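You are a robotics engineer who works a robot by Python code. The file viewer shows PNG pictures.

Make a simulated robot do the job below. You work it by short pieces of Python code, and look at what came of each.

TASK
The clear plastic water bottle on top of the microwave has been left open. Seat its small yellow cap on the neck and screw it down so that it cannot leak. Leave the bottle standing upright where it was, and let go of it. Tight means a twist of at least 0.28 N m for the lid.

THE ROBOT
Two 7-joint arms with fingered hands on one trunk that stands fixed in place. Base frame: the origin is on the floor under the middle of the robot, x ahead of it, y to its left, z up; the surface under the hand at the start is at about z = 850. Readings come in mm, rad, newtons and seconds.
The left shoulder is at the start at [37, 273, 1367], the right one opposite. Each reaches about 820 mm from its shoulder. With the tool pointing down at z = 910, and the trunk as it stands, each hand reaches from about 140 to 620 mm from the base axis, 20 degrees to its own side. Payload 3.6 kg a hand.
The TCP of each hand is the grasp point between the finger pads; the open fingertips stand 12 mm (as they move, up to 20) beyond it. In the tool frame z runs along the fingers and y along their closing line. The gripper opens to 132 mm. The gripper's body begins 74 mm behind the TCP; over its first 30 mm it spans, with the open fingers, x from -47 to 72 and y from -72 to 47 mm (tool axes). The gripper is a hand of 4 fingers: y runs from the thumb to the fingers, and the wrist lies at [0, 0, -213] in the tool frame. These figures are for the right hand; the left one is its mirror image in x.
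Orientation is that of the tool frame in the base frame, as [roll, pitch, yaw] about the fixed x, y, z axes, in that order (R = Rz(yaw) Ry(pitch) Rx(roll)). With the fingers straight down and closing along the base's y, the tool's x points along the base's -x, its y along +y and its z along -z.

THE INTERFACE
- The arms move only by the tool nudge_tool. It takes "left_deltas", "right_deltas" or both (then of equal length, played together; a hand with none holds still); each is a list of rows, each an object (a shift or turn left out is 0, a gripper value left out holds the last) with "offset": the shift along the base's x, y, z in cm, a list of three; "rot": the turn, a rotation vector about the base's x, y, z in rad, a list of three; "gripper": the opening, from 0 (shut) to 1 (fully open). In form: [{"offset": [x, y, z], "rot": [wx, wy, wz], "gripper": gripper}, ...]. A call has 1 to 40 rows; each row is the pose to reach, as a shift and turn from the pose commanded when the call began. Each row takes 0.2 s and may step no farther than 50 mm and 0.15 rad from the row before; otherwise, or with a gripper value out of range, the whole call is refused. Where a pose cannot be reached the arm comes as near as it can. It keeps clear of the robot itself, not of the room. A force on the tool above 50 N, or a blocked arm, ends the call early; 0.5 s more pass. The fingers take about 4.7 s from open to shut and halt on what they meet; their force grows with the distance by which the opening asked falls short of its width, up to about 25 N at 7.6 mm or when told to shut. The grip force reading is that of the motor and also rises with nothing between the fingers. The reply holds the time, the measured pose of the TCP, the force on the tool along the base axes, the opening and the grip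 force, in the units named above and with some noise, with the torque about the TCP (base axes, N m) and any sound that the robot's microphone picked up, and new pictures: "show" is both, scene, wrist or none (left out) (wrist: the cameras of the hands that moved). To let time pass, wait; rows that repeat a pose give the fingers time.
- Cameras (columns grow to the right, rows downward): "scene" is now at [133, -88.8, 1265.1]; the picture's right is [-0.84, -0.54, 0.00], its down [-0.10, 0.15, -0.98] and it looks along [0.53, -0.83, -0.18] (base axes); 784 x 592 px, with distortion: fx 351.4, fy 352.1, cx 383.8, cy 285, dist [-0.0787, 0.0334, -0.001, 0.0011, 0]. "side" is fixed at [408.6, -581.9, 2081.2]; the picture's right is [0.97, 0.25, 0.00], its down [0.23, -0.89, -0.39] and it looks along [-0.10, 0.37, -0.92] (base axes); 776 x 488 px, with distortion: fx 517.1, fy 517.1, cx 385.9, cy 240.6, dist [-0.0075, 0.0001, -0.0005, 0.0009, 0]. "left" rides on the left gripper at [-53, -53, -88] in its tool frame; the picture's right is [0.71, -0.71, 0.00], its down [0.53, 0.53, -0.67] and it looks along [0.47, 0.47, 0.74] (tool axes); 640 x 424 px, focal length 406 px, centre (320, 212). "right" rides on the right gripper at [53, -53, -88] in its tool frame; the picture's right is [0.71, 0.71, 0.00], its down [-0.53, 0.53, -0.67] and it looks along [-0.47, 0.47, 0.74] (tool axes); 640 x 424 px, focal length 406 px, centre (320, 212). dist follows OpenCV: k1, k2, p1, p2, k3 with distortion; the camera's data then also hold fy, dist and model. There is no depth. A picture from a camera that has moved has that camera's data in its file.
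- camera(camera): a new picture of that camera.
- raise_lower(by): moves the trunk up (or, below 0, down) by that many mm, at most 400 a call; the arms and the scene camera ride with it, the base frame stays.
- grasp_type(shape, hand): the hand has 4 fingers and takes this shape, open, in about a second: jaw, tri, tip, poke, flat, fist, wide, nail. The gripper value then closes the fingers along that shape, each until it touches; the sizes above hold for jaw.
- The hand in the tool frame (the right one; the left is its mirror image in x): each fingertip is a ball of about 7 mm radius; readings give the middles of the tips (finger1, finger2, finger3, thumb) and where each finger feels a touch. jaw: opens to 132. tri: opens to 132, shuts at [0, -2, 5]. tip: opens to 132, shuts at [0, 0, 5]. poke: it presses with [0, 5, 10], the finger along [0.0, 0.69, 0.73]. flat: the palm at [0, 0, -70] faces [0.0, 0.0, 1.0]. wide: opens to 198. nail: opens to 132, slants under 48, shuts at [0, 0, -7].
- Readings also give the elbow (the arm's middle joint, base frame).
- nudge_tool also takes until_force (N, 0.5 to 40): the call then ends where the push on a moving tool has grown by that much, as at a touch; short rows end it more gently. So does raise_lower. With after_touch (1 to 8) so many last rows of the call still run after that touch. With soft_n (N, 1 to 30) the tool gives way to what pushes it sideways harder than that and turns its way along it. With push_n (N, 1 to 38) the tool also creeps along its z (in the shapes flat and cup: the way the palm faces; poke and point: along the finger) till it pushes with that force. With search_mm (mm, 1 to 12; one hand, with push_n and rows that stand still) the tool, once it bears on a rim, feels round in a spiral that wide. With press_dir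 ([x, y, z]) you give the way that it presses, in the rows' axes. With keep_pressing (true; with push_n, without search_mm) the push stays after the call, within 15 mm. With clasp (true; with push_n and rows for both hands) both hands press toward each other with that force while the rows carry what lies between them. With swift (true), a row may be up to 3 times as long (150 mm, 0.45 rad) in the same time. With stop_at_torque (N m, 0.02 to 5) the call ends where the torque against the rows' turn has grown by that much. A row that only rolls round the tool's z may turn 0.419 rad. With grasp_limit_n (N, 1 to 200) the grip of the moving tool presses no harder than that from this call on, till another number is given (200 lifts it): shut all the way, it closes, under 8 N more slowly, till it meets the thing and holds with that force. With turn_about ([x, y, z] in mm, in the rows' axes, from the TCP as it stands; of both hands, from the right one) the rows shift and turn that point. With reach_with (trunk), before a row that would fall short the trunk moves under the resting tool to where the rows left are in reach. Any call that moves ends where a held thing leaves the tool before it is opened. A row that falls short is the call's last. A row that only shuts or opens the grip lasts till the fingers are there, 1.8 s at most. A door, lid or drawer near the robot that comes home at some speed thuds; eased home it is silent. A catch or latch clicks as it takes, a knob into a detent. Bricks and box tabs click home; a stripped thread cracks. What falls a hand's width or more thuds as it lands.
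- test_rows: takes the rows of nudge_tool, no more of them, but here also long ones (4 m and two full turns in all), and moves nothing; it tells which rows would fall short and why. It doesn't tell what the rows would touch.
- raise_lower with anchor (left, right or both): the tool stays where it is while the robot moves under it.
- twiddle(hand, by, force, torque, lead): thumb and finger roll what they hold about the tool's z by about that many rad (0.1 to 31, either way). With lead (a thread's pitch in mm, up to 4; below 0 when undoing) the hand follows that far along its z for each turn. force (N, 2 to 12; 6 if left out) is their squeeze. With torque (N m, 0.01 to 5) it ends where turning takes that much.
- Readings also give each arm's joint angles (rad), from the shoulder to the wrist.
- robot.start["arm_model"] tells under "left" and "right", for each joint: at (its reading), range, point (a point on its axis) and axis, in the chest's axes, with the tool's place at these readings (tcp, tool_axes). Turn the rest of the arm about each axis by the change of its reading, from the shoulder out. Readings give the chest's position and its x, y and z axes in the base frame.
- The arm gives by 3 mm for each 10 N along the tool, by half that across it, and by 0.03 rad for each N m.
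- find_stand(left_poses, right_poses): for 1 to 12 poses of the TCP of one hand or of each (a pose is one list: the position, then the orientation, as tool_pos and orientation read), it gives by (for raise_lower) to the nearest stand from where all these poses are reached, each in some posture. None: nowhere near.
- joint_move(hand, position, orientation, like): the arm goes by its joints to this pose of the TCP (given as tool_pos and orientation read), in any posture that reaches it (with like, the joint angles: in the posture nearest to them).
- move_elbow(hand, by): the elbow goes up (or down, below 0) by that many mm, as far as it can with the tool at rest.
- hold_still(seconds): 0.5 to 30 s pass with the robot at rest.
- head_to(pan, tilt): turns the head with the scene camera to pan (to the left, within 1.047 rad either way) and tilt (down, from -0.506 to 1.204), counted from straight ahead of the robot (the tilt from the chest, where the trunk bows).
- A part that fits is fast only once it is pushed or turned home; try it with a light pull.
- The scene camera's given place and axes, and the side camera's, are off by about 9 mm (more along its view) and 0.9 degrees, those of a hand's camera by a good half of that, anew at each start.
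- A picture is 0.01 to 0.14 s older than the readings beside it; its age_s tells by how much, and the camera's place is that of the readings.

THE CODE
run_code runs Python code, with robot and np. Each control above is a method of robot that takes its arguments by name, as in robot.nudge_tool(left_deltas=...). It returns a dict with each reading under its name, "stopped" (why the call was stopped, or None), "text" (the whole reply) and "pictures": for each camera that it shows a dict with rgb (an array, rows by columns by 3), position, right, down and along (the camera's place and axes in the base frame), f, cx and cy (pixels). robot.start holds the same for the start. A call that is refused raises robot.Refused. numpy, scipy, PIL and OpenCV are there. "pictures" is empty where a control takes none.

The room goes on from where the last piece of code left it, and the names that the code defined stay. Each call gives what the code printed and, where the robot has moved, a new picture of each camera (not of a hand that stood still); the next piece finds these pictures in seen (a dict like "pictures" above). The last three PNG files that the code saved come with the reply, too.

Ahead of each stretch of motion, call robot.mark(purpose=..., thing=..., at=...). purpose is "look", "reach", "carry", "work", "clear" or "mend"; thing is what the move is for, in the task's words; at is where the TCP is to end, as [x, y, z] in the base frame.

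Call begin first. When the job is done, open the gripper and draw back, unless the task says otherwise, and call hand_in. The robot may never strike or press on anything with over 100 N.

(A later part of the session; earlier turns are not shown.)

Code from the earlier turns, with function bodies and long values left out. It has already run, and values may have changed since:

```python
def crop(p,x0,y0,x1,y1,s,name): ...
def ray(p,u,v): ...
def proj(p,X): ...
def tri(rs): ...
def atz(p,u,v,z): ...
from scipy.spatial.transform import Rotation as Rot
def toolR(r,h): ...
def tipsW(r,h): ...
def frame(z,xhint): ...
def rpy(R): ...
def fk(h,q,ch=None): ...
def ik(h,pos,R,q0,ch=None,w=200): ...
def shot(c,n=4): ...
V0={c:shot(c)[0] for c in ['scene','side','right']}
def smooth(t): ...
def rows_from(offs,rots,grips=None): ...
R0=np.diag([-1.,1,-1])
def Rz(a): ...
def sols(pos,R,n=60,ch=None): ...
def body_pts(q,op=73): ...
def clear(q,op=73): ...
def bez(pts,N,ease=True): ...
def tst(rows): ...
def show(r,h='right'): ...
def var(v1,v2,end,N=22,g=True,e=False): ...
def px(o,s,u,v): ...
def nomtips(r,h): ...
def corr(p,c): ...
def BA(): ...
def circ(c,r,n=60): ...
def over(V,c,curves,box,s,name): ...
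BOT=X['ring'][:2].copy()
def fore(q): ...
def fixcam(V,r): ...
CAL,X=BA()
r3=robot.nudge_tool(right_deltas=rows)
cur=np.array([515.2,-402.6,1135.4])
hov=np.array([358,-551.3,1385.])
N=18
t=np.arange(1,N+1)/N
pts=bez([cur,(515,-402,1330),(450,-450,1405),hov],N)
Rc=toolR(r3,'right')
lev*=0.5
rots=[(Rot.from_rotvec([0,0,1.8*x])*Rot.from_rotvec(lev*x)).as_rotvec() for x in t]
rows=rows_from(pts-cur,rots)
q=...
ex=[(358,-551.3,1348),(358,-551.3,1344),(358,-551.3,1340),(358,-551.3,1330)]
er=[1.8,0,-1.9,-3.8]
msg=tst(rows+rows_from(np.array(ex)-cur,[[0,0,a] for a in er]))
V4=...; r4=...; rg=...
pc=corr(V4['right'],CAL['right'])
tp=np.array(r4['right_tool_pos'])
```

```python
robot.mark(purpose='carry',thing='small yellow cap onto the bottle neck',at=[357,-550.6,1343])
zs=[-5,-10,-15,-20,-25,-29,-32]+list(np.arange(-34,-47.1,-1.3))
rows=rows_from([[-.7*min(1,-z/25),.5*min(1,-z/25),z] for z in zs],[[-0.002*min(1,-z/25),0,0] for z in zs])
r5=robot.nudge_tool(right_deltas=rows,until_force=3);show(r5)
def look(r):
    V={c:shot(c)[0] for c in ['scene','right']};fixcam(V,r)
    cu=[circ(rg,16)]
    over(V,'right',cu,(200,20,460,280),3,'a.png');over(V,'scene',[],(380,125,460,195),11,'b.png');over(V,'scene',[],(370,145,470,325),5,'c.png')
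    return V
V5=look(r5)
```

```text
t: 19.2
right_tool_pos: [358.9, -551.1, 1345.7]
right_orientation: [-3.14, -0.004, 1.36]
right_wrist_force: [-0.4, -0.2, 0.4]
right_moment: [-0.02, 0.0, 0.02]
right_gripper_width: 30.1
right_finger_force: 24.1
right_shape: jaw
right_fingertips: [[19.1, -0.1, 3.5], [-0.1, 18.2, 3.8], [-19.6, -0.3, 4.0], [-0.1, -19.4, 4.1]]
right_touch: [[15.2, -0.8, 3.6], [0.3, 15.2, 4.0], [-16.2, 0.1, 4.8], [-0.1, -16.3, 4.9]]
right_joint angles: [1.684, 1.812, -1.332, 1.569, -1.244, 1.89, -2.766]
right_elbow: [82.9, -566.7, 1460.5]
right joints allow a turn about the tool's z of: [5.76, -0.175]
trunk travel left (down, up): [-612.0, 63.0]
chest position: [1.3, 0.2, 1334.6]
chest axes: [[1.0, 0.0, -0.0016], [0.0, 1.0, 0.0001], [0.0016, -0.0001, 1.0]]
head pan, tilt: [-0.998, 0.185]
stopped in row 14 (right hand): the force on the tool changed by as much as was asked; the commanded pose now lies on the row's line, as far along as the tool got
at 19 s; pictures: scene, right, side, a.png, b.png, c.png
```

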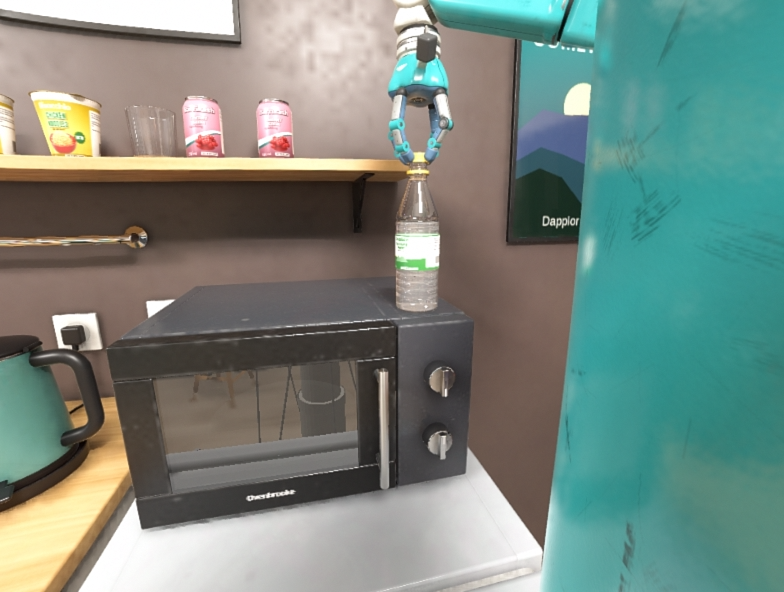

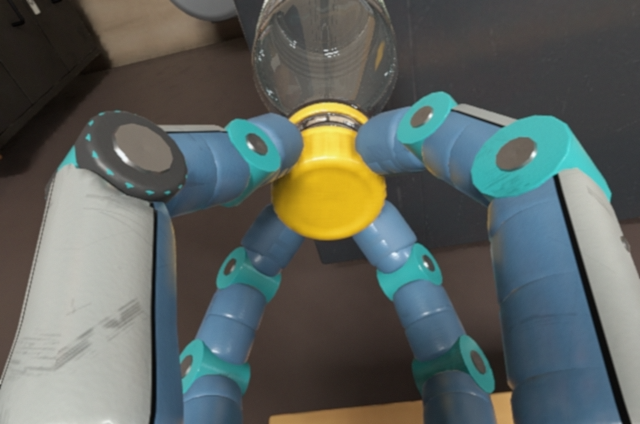

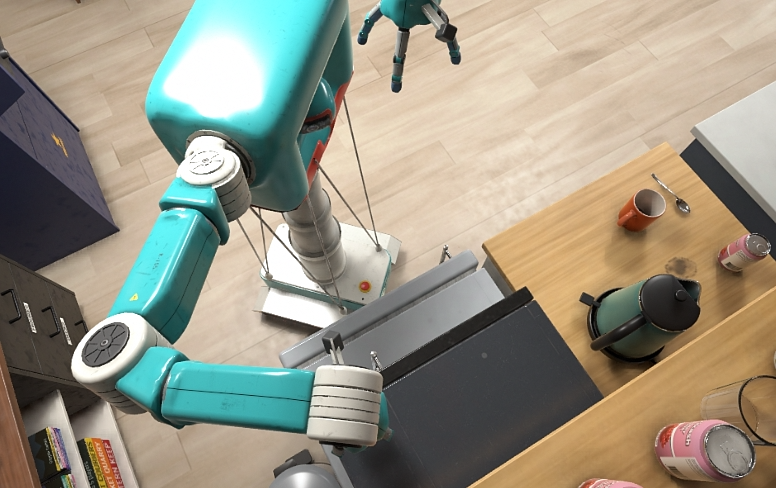

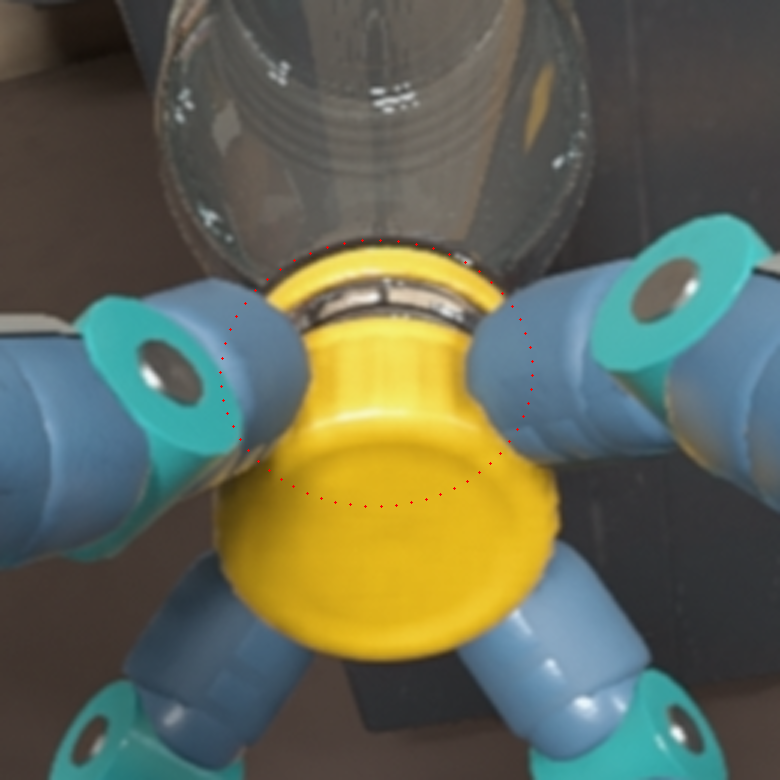

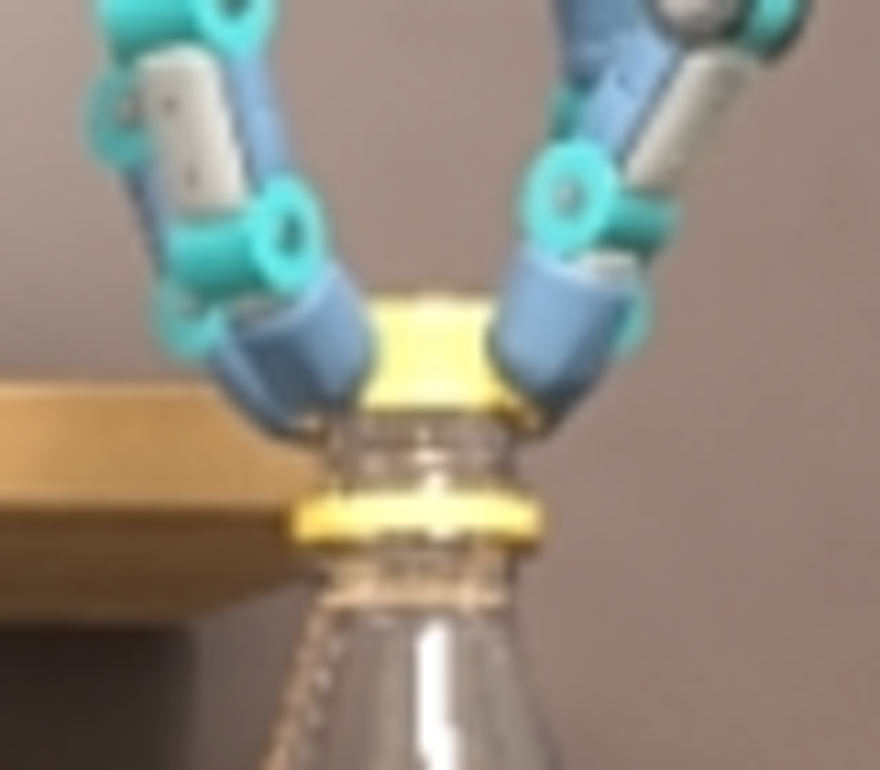

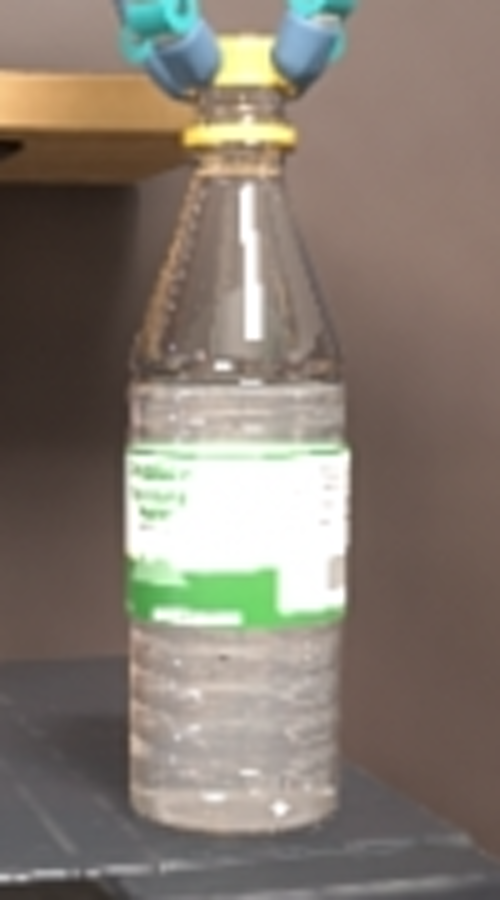

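```python
def zat(V,u,v,rad):
    o,d=ray(corr(V['scene'],CAL['scene']),u,v);D=np.linalg.norm(BOT-o[:2])-rad
    return o[2]+d[2]*D/np.linalg.norm(d[:2])
def prof(V):
    im=V['scene']['rgb'].astype(float);return [(v,im[v,415:421].mean(0).round().astype(int).tolist()) for v in range(148,180)]
for a,b in zip(prof(V5),prof(V4)): print(a,round(zat(V5,418,a[0],15.5),1),b[1])
print('cap top V4',zat(V4,419,px((375,100),11,0,255)[1],15),'bottom',zat(V4,419,px((375,100),11,0,366)[1],15.5))
for V,r,uv in ((V4,r4,px((230,0),5,478,262)),(V5,r5,px((200,20),3,384,247))):
    pc=corr(V['right'],CAL['right']);tp=np.array(r['right_tool_pos']);f=pc['along'][:2]/np.linalg.norm(pc['along'][:2])
    print([(z,((atz(pc,*uv,z)-tp)[:2]@f).round(2)) for z in (1319,1320,1321)])
    print('cap bottom edge',[(dz,((atz(pc,*px((200,20),3,386,318),tp[2]-dz)-tp)[:2]@f).round(2)) for dz in (11,12,13)])
crop(V5['right'],270,80,390,170,9,'a.png')
crop(V4['scene'],400,150,436,186,24,'b.png')
```

```text
(148, [160, 140, 130]) 1352.6 [158, 139, 130]
(149, [161, 140, 129]) 1351.2 [158, 139, 130]
(150, [160, 140, 122]) 1349.9 [158, 138, 129]
(151, [171, 152, 123]) 1348.6 [158, 138, 128]
(152, [224, 212, 166]) 1347.3 [157, 138, 128]
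(153, [254, 252, 192]) 1345.9 [157, 137, 128]
(154, [254, 254, 185]) 1344.6 [156, 137, 128]
(155, [252, 252, 175]) 1343.3 [156, 136, 127]
(156, [252, 253, 172]) 1342.0 [155, 136, 126]
(157, [254, 254, 173]) 1340.6 [155, 134, 125]
(158, [253, 253, 176]) 1339.3 [154, 133, 122]
(159, [255, 254, 183]) 1338.0 [155, 130, 114]
(160, [255, 255, 194]) 1336.6 [177, 147, 121]
(161, [235, 228, 168]) 1335.3 [214, 184, 153]
(162, [154, 140, 97]) 1334.0 [186, 162, 137]
(163, [148, 129, 103]) 1332.6 [165, 146, 129]
(164, [156, 135, 115]) 1331.3 [182, 165, 154]
(165, [148, 127, 106]) 1330.0 [168, 152, 141]
(166, [194, 171, 150]) 1328.6 [194, 177, 163]
(167, [175, 154, 131]) 1327.3 [204, 184, 162]
(168, [191, 173, 143]) 1325.9 [217, 197, 162]
(169, [216, 204, 162]) 1324.6 [239, 226, 182]
(170, [254, 250, 196]) 1323.3 [255, 253, 203]
(171, [255, 255, 195]) 1321.9 [255, 255, 197]
(172, [253, 246, 188]) 1320.6 [255, 249, 190]
(173, [193, 177, 134]) 1319.2 [231, 216, 168]
(174, [146, 124, 96]) 1317.9 [182, 165, 127]
(175, [161, 137, 114]) 1316.5 [201, 185, 140]
(176, [156, 130, 105]) 1315.2 [253, 236, 180]
(177, [172, 144, 114]) 1313.8 [224, 201, 145]
(178, [202, 171, 138]) 1312.5 [207, 178, 132]
(179, [204, 175, 144]) 1311.1 [199, 171, 138]
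cap top V4 1385.7648875453212 bottom 1372.4905903677864
[(1319, np.float64(-14.93)), (1320, np.float64(-15.3)), (1321, np.float64(-15.67))]
cap bottom edge [(11, np.float64(-15.57)), (12, np.float64(-15.0)), (13, np.float64(-14.43))]
[(1319, np.float64(-14.12)), (1320, np.float64(-14.63)), (1321, np.float64(-15.13))]
cap bottom edge [(11, np.float64(-15.31)), (12, np.float64(-14.74)), (13, np.float64(-14.17))]
at 19 s; pictures: a.png, b.png
```

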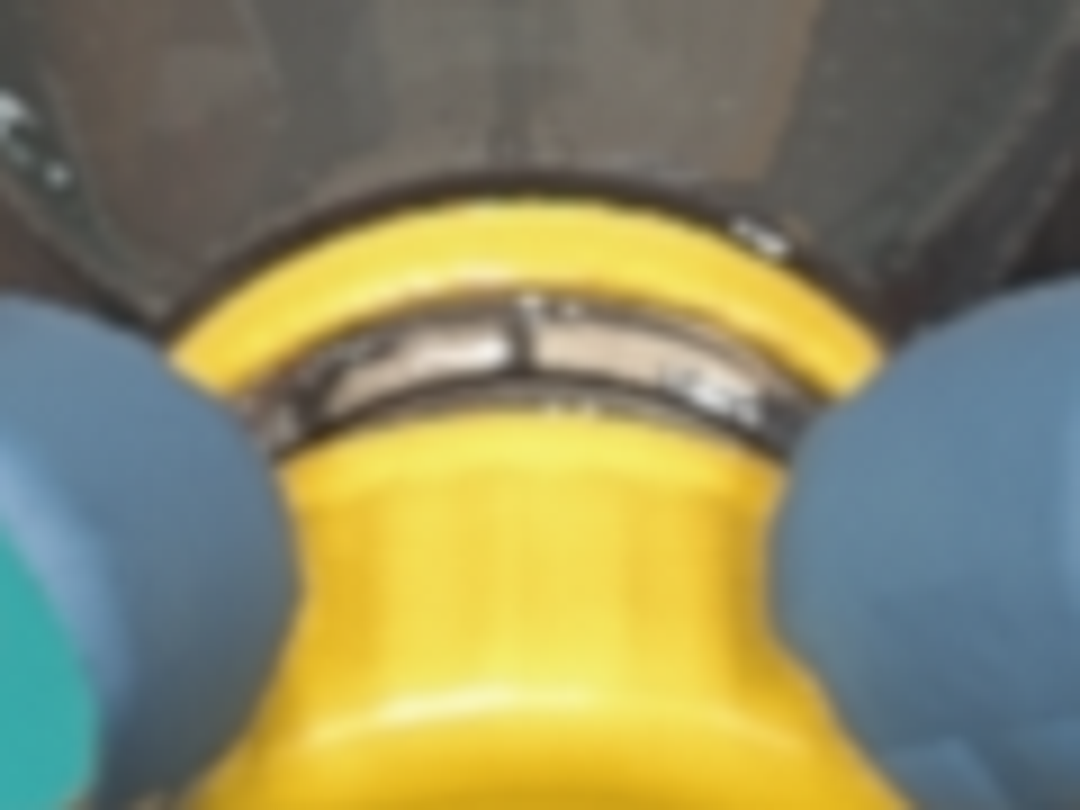

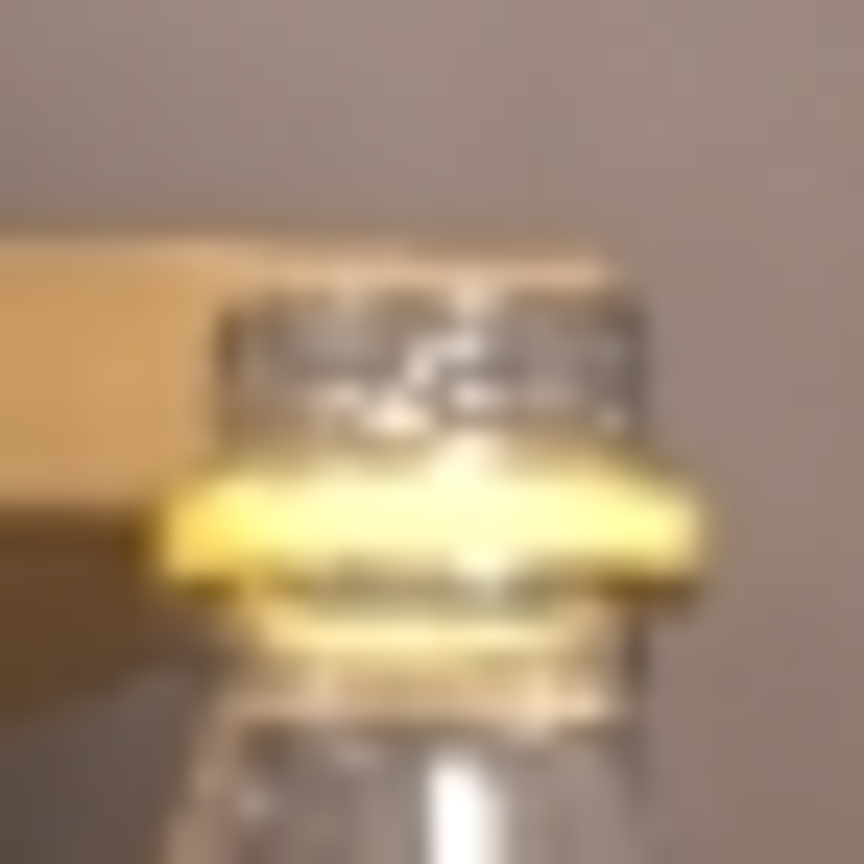

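```python
robot.mark(purpose='work',thing='seat the small yellow cap on the neck',at=[358.5,-551.8,1342])
rows=rows_from([[f[0]*s,f[1]*s,0] for s in (.6,1.1,1.1,1.1,1.1)],[[0,0,0]]*5)
r6=robot.nudge_tool(right_deltas=rows,push_n=6);show(r6)
V6=look(r6)
for a in prof(V6): print(a,round(zat(V6,418,a[0],15.5),1))
```

```text
t: 20.7
right_tool_pos: [358.2, -552.0, 1339.9]
right_orientation: [-3.141, -0.003, 1.359]
right_wrist_force: [0.7, -0.1, 6.7]
right_mean force: [0.4, 0.2, 4.24]
right_moment: [0.01, -0.02, 0.0]
right_gripper_width: 30.1
right_finger_force: 24.6
right_shape: jaw
right_fingertips: [[19.1, -0.1, 3.5], [-0.1, 18.2, 3.8], [-19.6, -0.3, 4.0], [-0.1, -19.4, 4.1]]
right_touch: [[14.2, -0.3, 3.7], [-0.4, 14.4, 4.5], [-15.4, -0.5, 4.1], [0.2, -16.0, 3.7]]
right_joint angles: [1.669, 1.82, -1.335, 1.581, -1.244, 1.868, -2.768]
right_elbow: [80.9, -568.6, 1460.4]
right joints allow a turn about the tool's z of: [5.76, -0.175]
trunk travel left (down, up): [-612.0, 63.0]
chest position: [1.1, -0.3, 1335.4]
chest axes: [[1.0, 0.0, -0.0015], [0.0, 1.0, -0.0004], [0.0015, 0.0004, 1.0]]
head pan, tilt: [-0.998, 0.185]
(148, [159, 139, 130]) 1353.0
(149, [159, 139, 130]) 1351.7
(150, [159, 139, 129]) 1350.4
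(151, [160, 139, 129]) 1349.0
(152, [160, 139, 129]) 1347.7
(153, [160, 139, 129]) 1346.4
(154, [160, 139, 127]) 1345.1
(155, [160, 138, 119]) 1343.7
(156, [178, 158, 125]) 1342.4
(157, [236, 222, 174]) 1341.1
(158, [255, 253, 194]) 1339.7
(159, [255, 254, 182]) 1338.4
(160, [251, 250, 164]) 1337.1
(161, [252, 250, 157]) 1335.7
(162, [252, 250, 154]) 1334.4
(163, [252, 249, 158]) 1333.1
(164, [254, 252, 169]) 1331.7
(165, [255, 253, 176]) 1330.4
(166, [231, 211, 142]) 1329.1
(167, [142, 119, 68]) 1327.7
(168, [131, 107, 72]) 1326.4
(169, [162, 140, 103]) 1325.0
(170, [235, 219, 174]) 1323.7
(171, [255, 254, 199]) 1322.4
(172, [255, 249, 188]) 1321.0
(173, [216, 194, 136]) 1319.7
(174, [150, 123, 79]) 1318.3
(175, [139, 112, 80]) 1317.0
(176, [145, 118, 90]) 1315.6
(177, [162, 134, 104]) 1314.3
(178, [198, 168, 135]) 1312.9
(179, [216, 187, 154]) 1311.6
at 21 s; pictures: scene, right, side, a.png, b.png, c.png
```

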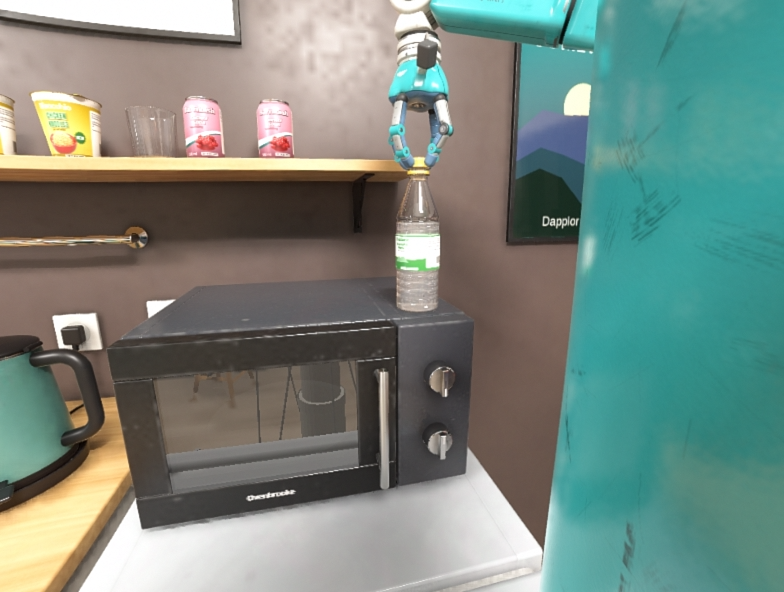

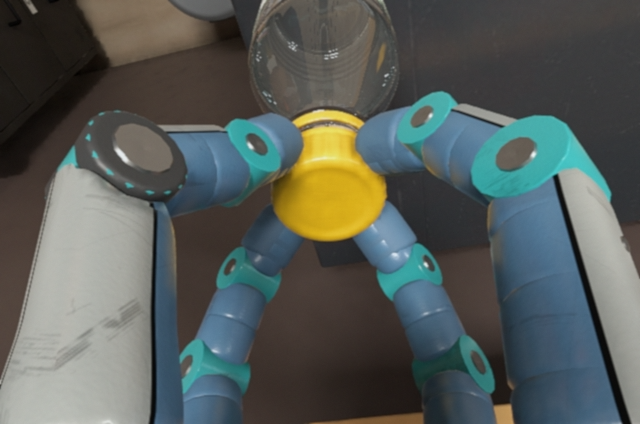

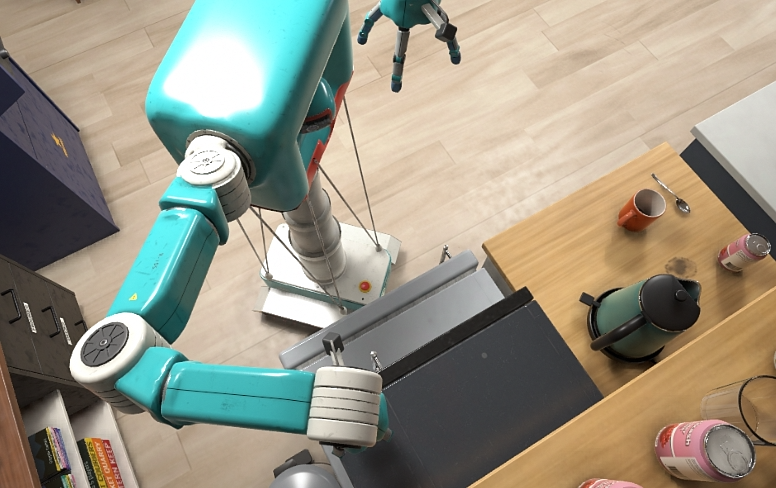

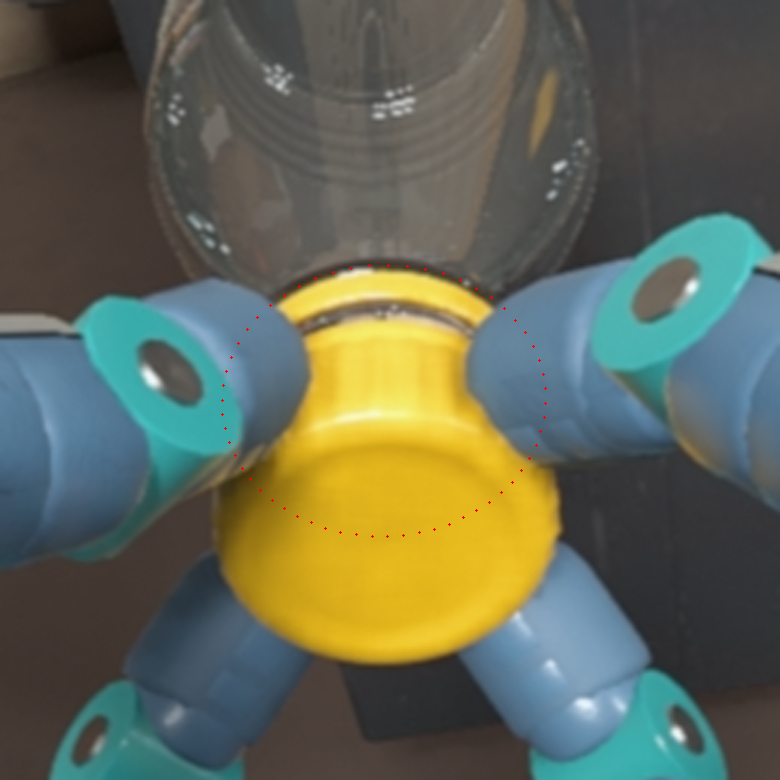

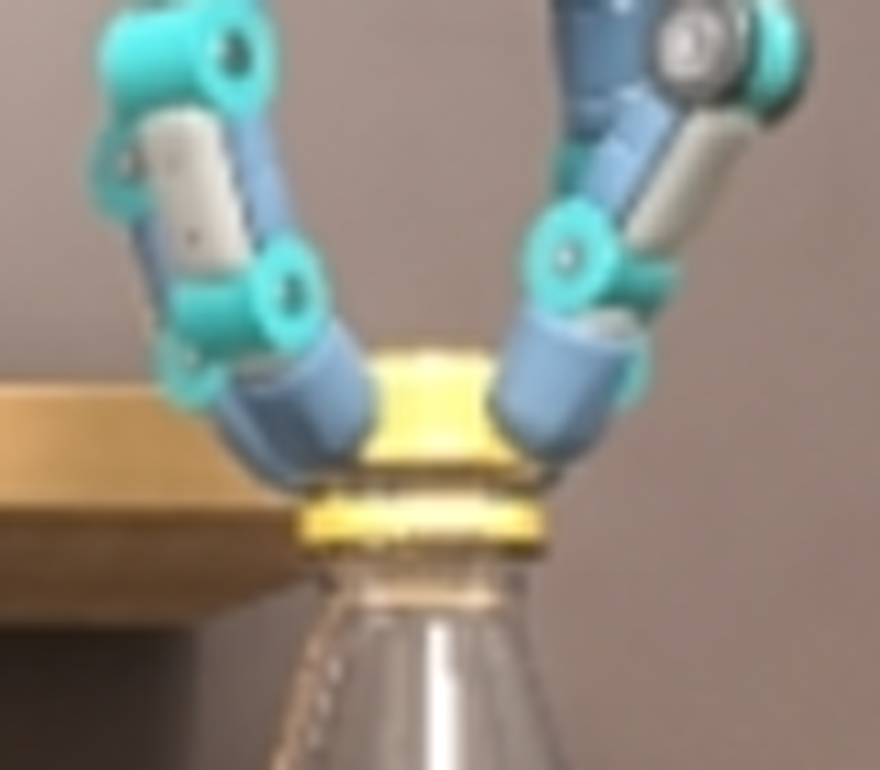

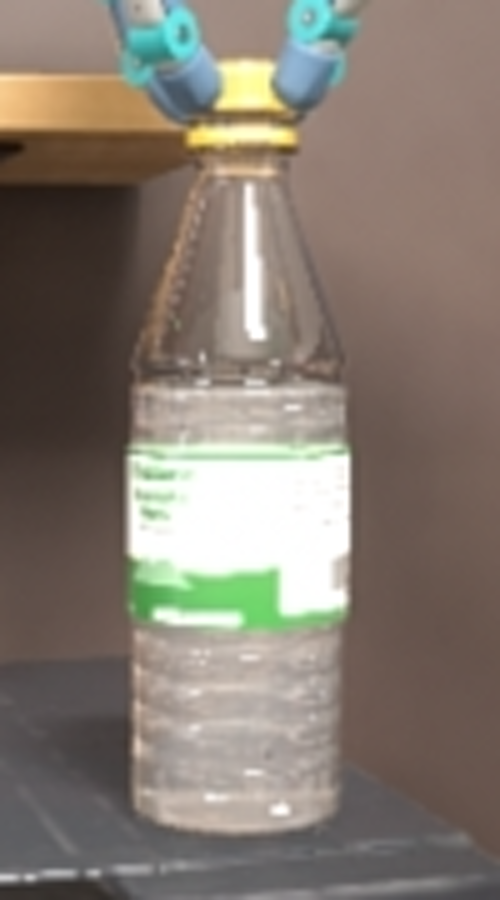

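```python
robot.mark(purpose='work',thing='screw down the small yellow cap',at=[358.5,-551.7,1337])
ang=np.r_[.1,.24,np.arange(.44,3.65,.2)]
rows=rows_from([[.3,.15,0]]+[[.55,.35,0]]*(len(ang)-1),[[0,0,-a] for a in ang])
r7=robot.nudge_tool(right_deltas=rows,push_n=10,stop_at_torque=0.15);show(r7)
V7=look(r7)
for a in prof(V7)[6:28]: print(a,round(zat(V7,418,a[0],15.5),1))
```

```text
t: 25.0
right_tool_pos: [358.2, -550.9, 1336.7]
right_orientation: [-3.137, 0.0, -2.282]
right_wrist_force: [-1.4, 1.9, 10.5]
right_moment: [0.01, 0.0, 0.02]
right_gripper_width: 30.1
right_finger_force: 25.3
right_shape: jaw
right_fingertips: [[19.1, -0.1, 3.5], [-0.1, 18.2, 3.8], [-19.6, -0.3, 4.0], [-0.1, -19.4, 4.1]]
right_touch: [[14.5, -0.1, 4.3], [-0.2, 15.1, 4.2], [-15.4, -0.3, 3.4], [0.0, -15.9, 4.8]]
right_joint angles: [1.564, 1.819, -1.223, 1.592, -1.253, 1.869, 0.881]
right_elbow: [88.0, -569.6, 1455.6]
right joints allow a turn about the tool's z of: [2.094, -3.84]
trunk travel left (down, up): [-612.0, 63.0]
chest position: [0.5, 0.3, 1335.7]
chest axes: [[1.0, 0.0, -0.001], [0.0, 1.0, -0.0008], [0.001, 0.0008, 1.0]]
head pan, tilt: [-0.998, 0.185]
(154, [139, 145, 139]) 1345.5
(155, [135, 146, 141]) 1344.2
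(156, [132, 146, 143]) 1342.9
(157, [128, 141, 138]) 1341.5
(158, [132, 142, 129]) 1340.2
(159, [178, 186, 159]) 1338.9
(160, [193, 200, 167]) 1337.5
(161, [175, 183, 148]) 1336.2
(162, [162, 170, 138]) 1334.8
(163, [156, 165, 134]) 1333.5
(164, [156, 163, 131]) 1332.2
(165, [164, 168, 130]) 1330.8
(166, [172, 172, 128]) 1329.5
(167, [180, 176, 130]) 1328.1
(168, [164, 153, 106]) 1326.8
(169, [151, 134, 79]) 1325.5
(170, [203, 181, 104]) 1324.1
(171, [242, 217, 112]) 1322.8
(172, [246, 221, 108]) 1321.4
(173, [225, 200, 106]) 1320.1
(174, [135, 112, 58]) 1318.7
(175, [112, 92, 66]) 1317.4
at 25 s; pictures: scene, right, side, a.png, b.png, c.png
```

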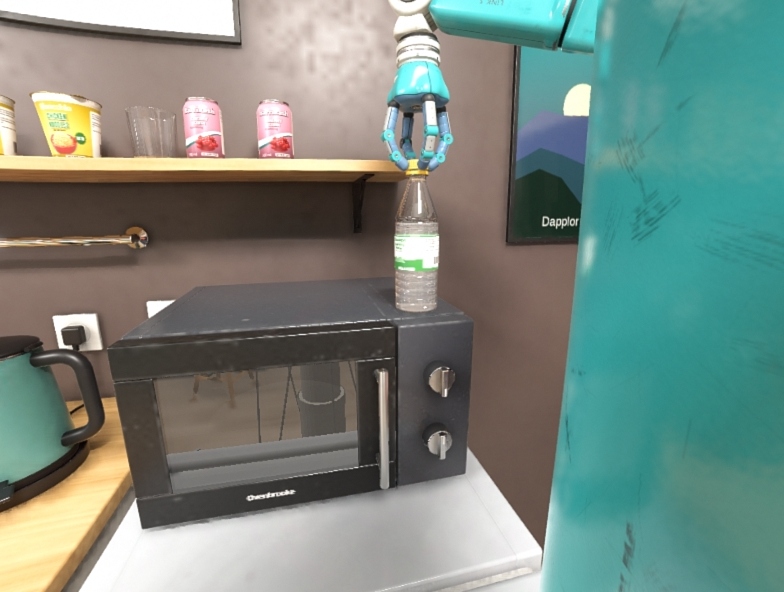

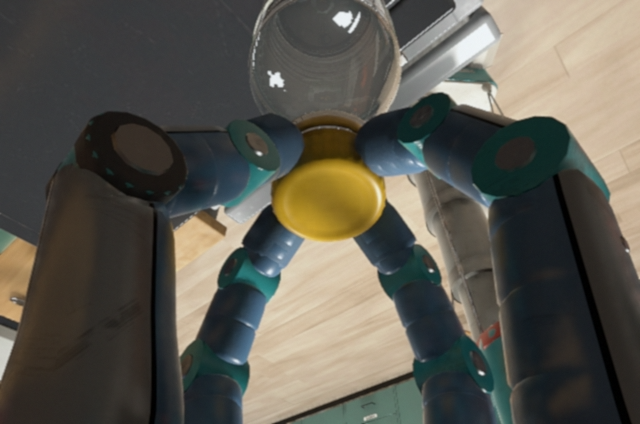

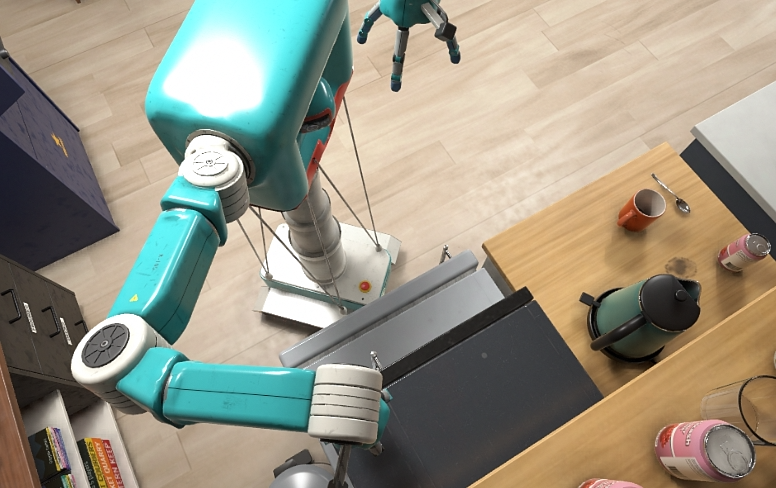

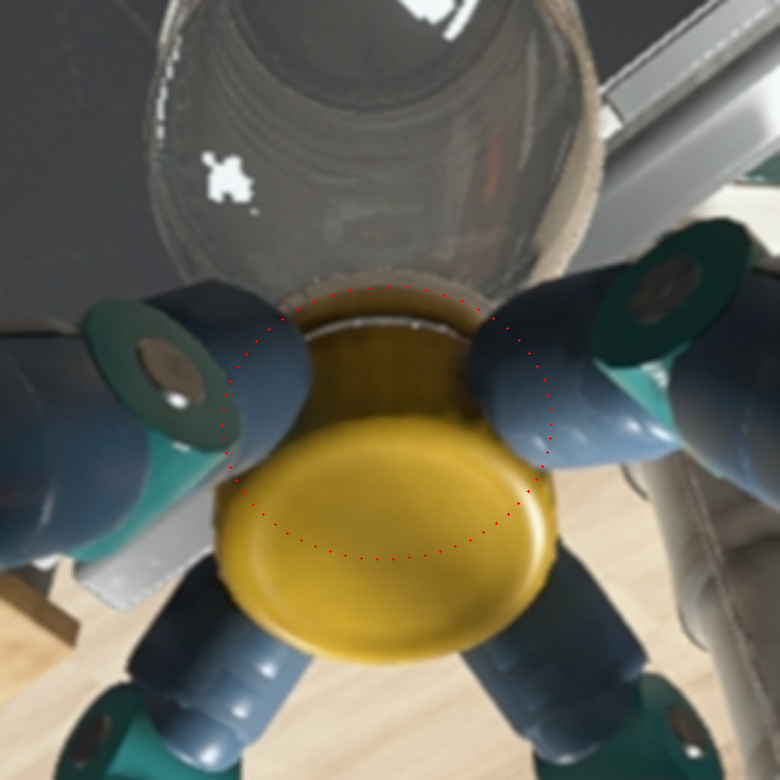

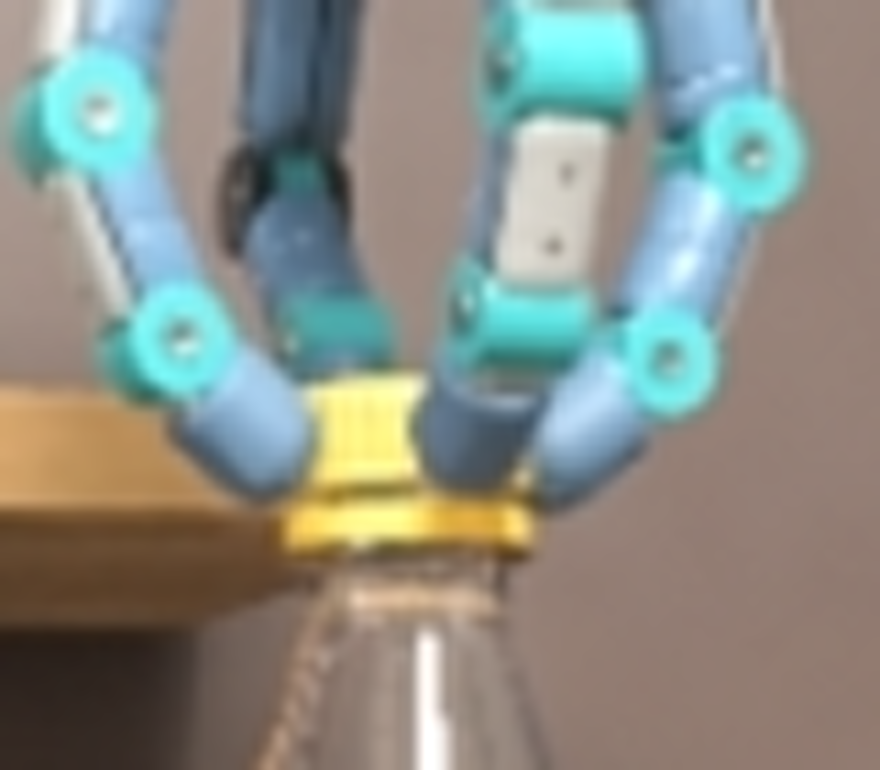

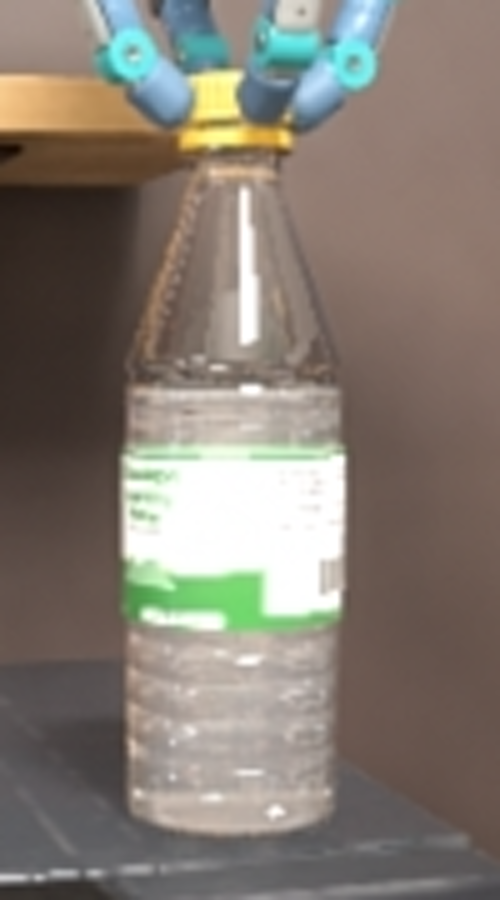

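```python
ang=np.r_[0.02,.06,np.arange(.14,2.01,.116)]
rows=rows_from([[-.3,.4,0]]+[[-.6,.8,0]]*(len(ang)-1),[[0,0,-a] for a in ang])
r8=robot.nudge_tool(right_deltas=rows,push_n=18,stop_at_torque=0.13);show(r8)
V8=look(r8)
```

```text
t: 28.1
right_tool_pos: [357.9, -550.7, 1336.5]
right_orientation: [-3.136, 0.007, 2.978]
right_wrist_force: [0.0, -0.3, 4.4]
right_moment: [-0.02, -0.02, 0.01]
right_gripper_width: 30.2
right_finger_force: 24.9
right_shape: jaw
right_fingertips: [[19.1, -0.1, 3.5], [-0.1, 18.2, 3.8], [-19.6, -0.3, 4.0], [-0.1, -19.4, 4.1]]
right_touch: [[14.7, -1.0, 3.6], [0.1, 14.2, 3.9], [-16.1, -0.3, 4.2], [0.5, -15.9, 4.3]]
right_joint angles: [1.536, 1.824, -1.19, 1.6, -1.255, 1.868, 1.911]
right_elbow: [82.7, -570.9, 1456.9]
right joints allow a turn about the tool's z of: [1.047, -4.887]
trunk travel left (down, up): [-612.0, 63.0]
chest position: [1.2, 0.3, 1334.9]
chest axes: [[1.0, 0.0, -0.0015], [0.0, 1.0, -0.0003], [0.0015, 0.0003, 1.0]]
head pan, tilt: [-0.998, 0.185]
stopped in row 12 (right hand): the torque grew by the amount asked; the commanded pose is now the measured one
at 28 s; pictures: scene, right, side, a.png, b.png, c.png
```

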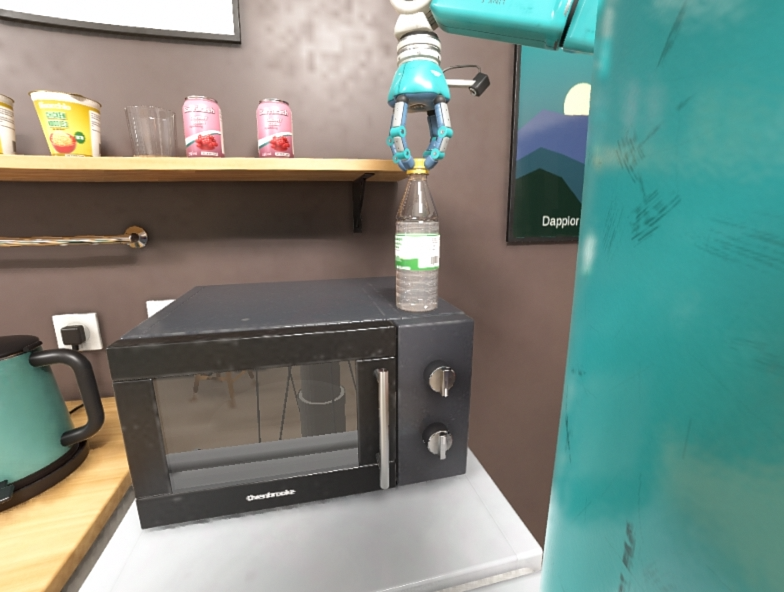

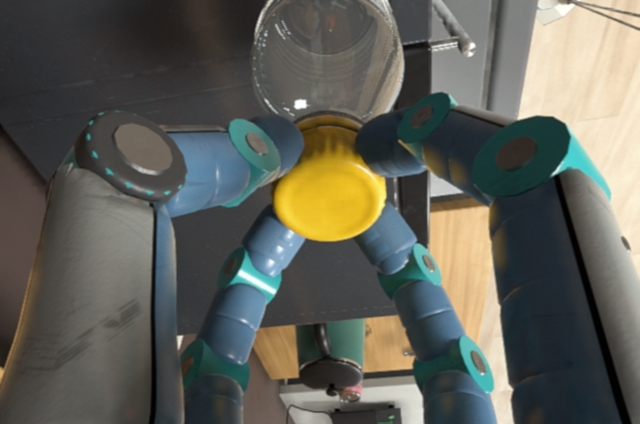

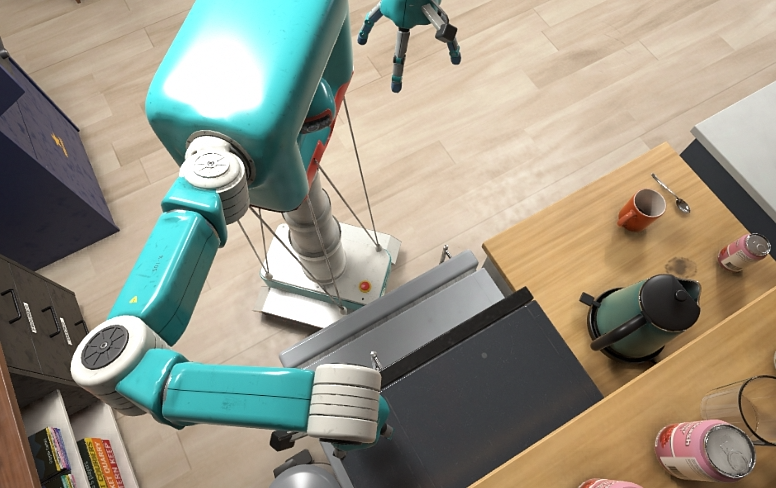

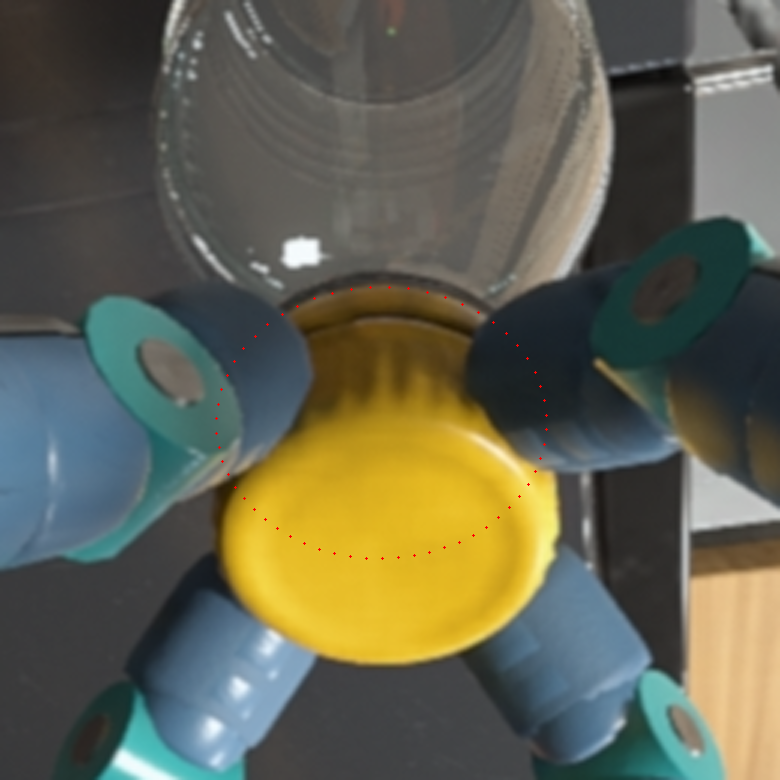

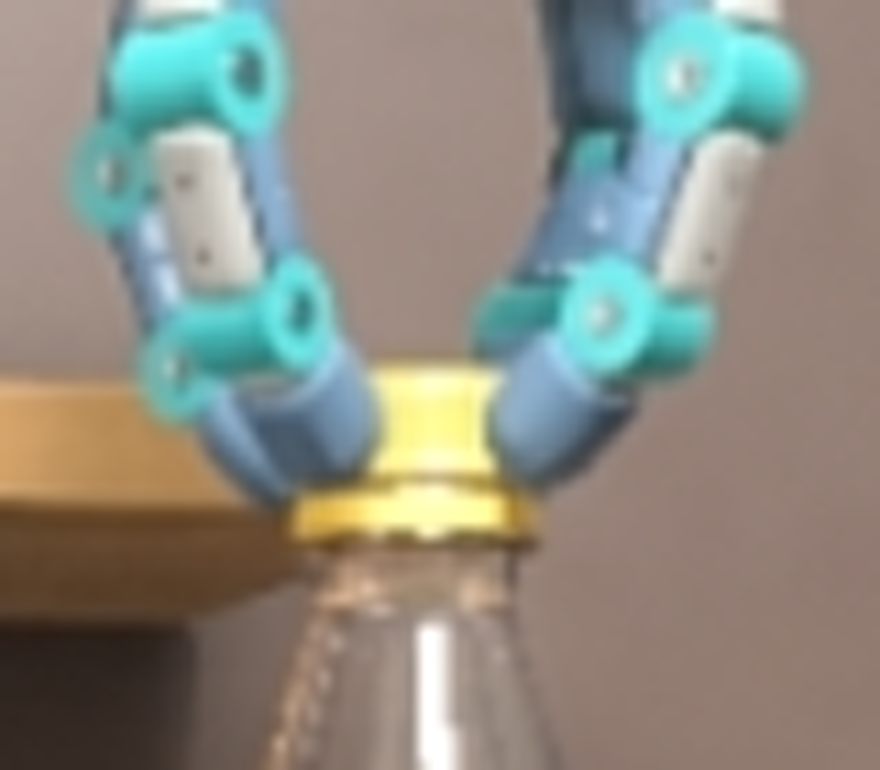

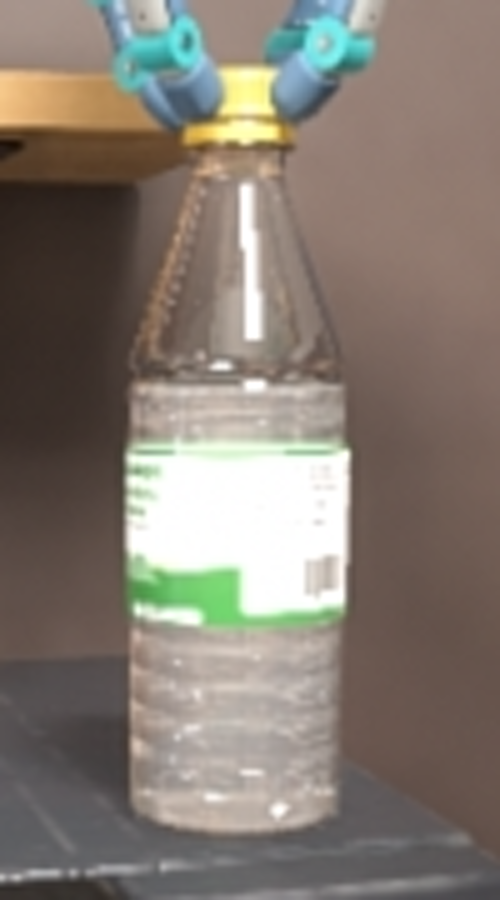

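```python
def label_angle(V):
    im=V['scene']['rgb'].astype(float)
    pc=corr(V['scene'],CAL['scene']);uc,vc=proj(pc,[BOT[0],BOT[1],1200])[0]
    row=im[261:264,404-8:436].mean(0);red=row[:,0];g=row[:,1]-row[:,0]
    i=np.max(np.where(g>0.5*g.max())[0]);u=396+i+(g[i]-0.5*g.max())/(g[i]-g[i+1])
    return round(float(np.degrees(np.arcsin(np.clip((u-uc)/23,-1,1)))),1)
print([label_angle(V) for V in (V0,V5,V6,V7,V8)])
ang=np.r_[[0]*4,np.arange(.025,.251,.025)]
rows=rows_from([[0,0,0]]*len(ang),[[0,0,-a] for a in ang])
r9=robot.nudge_tool(right_deltas=rows,push_n=30,stop_at_torque=0.38);show(r9)
V9=look(r9);print(label_angle(V9))
```

```text
[20.8, 21.3, 21.6, 14.1, 2.0]
t: 32.5
right_tool_pos: [356.6, -548.3, 1334.0]
right_orientation: [3.141, 0.024, 2.74]
right_wrist_force: [-1.2, -0.6, 30.4]
right_moment: [-0.04, -0.01, 0.26]
right_gripper_width: 31.1
right_finger_force: 25.3
right_shape: jaw
right_fingertips: [[17.8, -0.1, 2.7], [-0.1, 18.2, 3.8], [-19.6, -0.3, 4.0], [0.1, -18.7, 3.8]]
right_touch: [[15.0, -0.4, 2.6], [0.0, 14.7, 3.9], [-15.7, 0.0, 3.4], [1.1, -15.6, 3.4]]
right_joint angles: [1.515, 1.834, -1.182, 1.616, -1.257, 1.841, 2.15]
right_elbow: [78.2, -572.6, 1455.7]
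right joints allow a turn about the tool's z of: [0.698, -5.061]
trunk travel left (down, up): [-612.0, 63.0]
chest position: [-1.6, 2.8, 1335.8]
chest axes: [[1.0, 0.0, 0.0002], [0.0, 1.0, -0.0022], [-0.0002, 0.0022, 1.0]]
head pan, tilt: [-0.998, 0.185]
-4.8
at 32 s; pictures: scene, right, side, a.png, b.png, c.png
```

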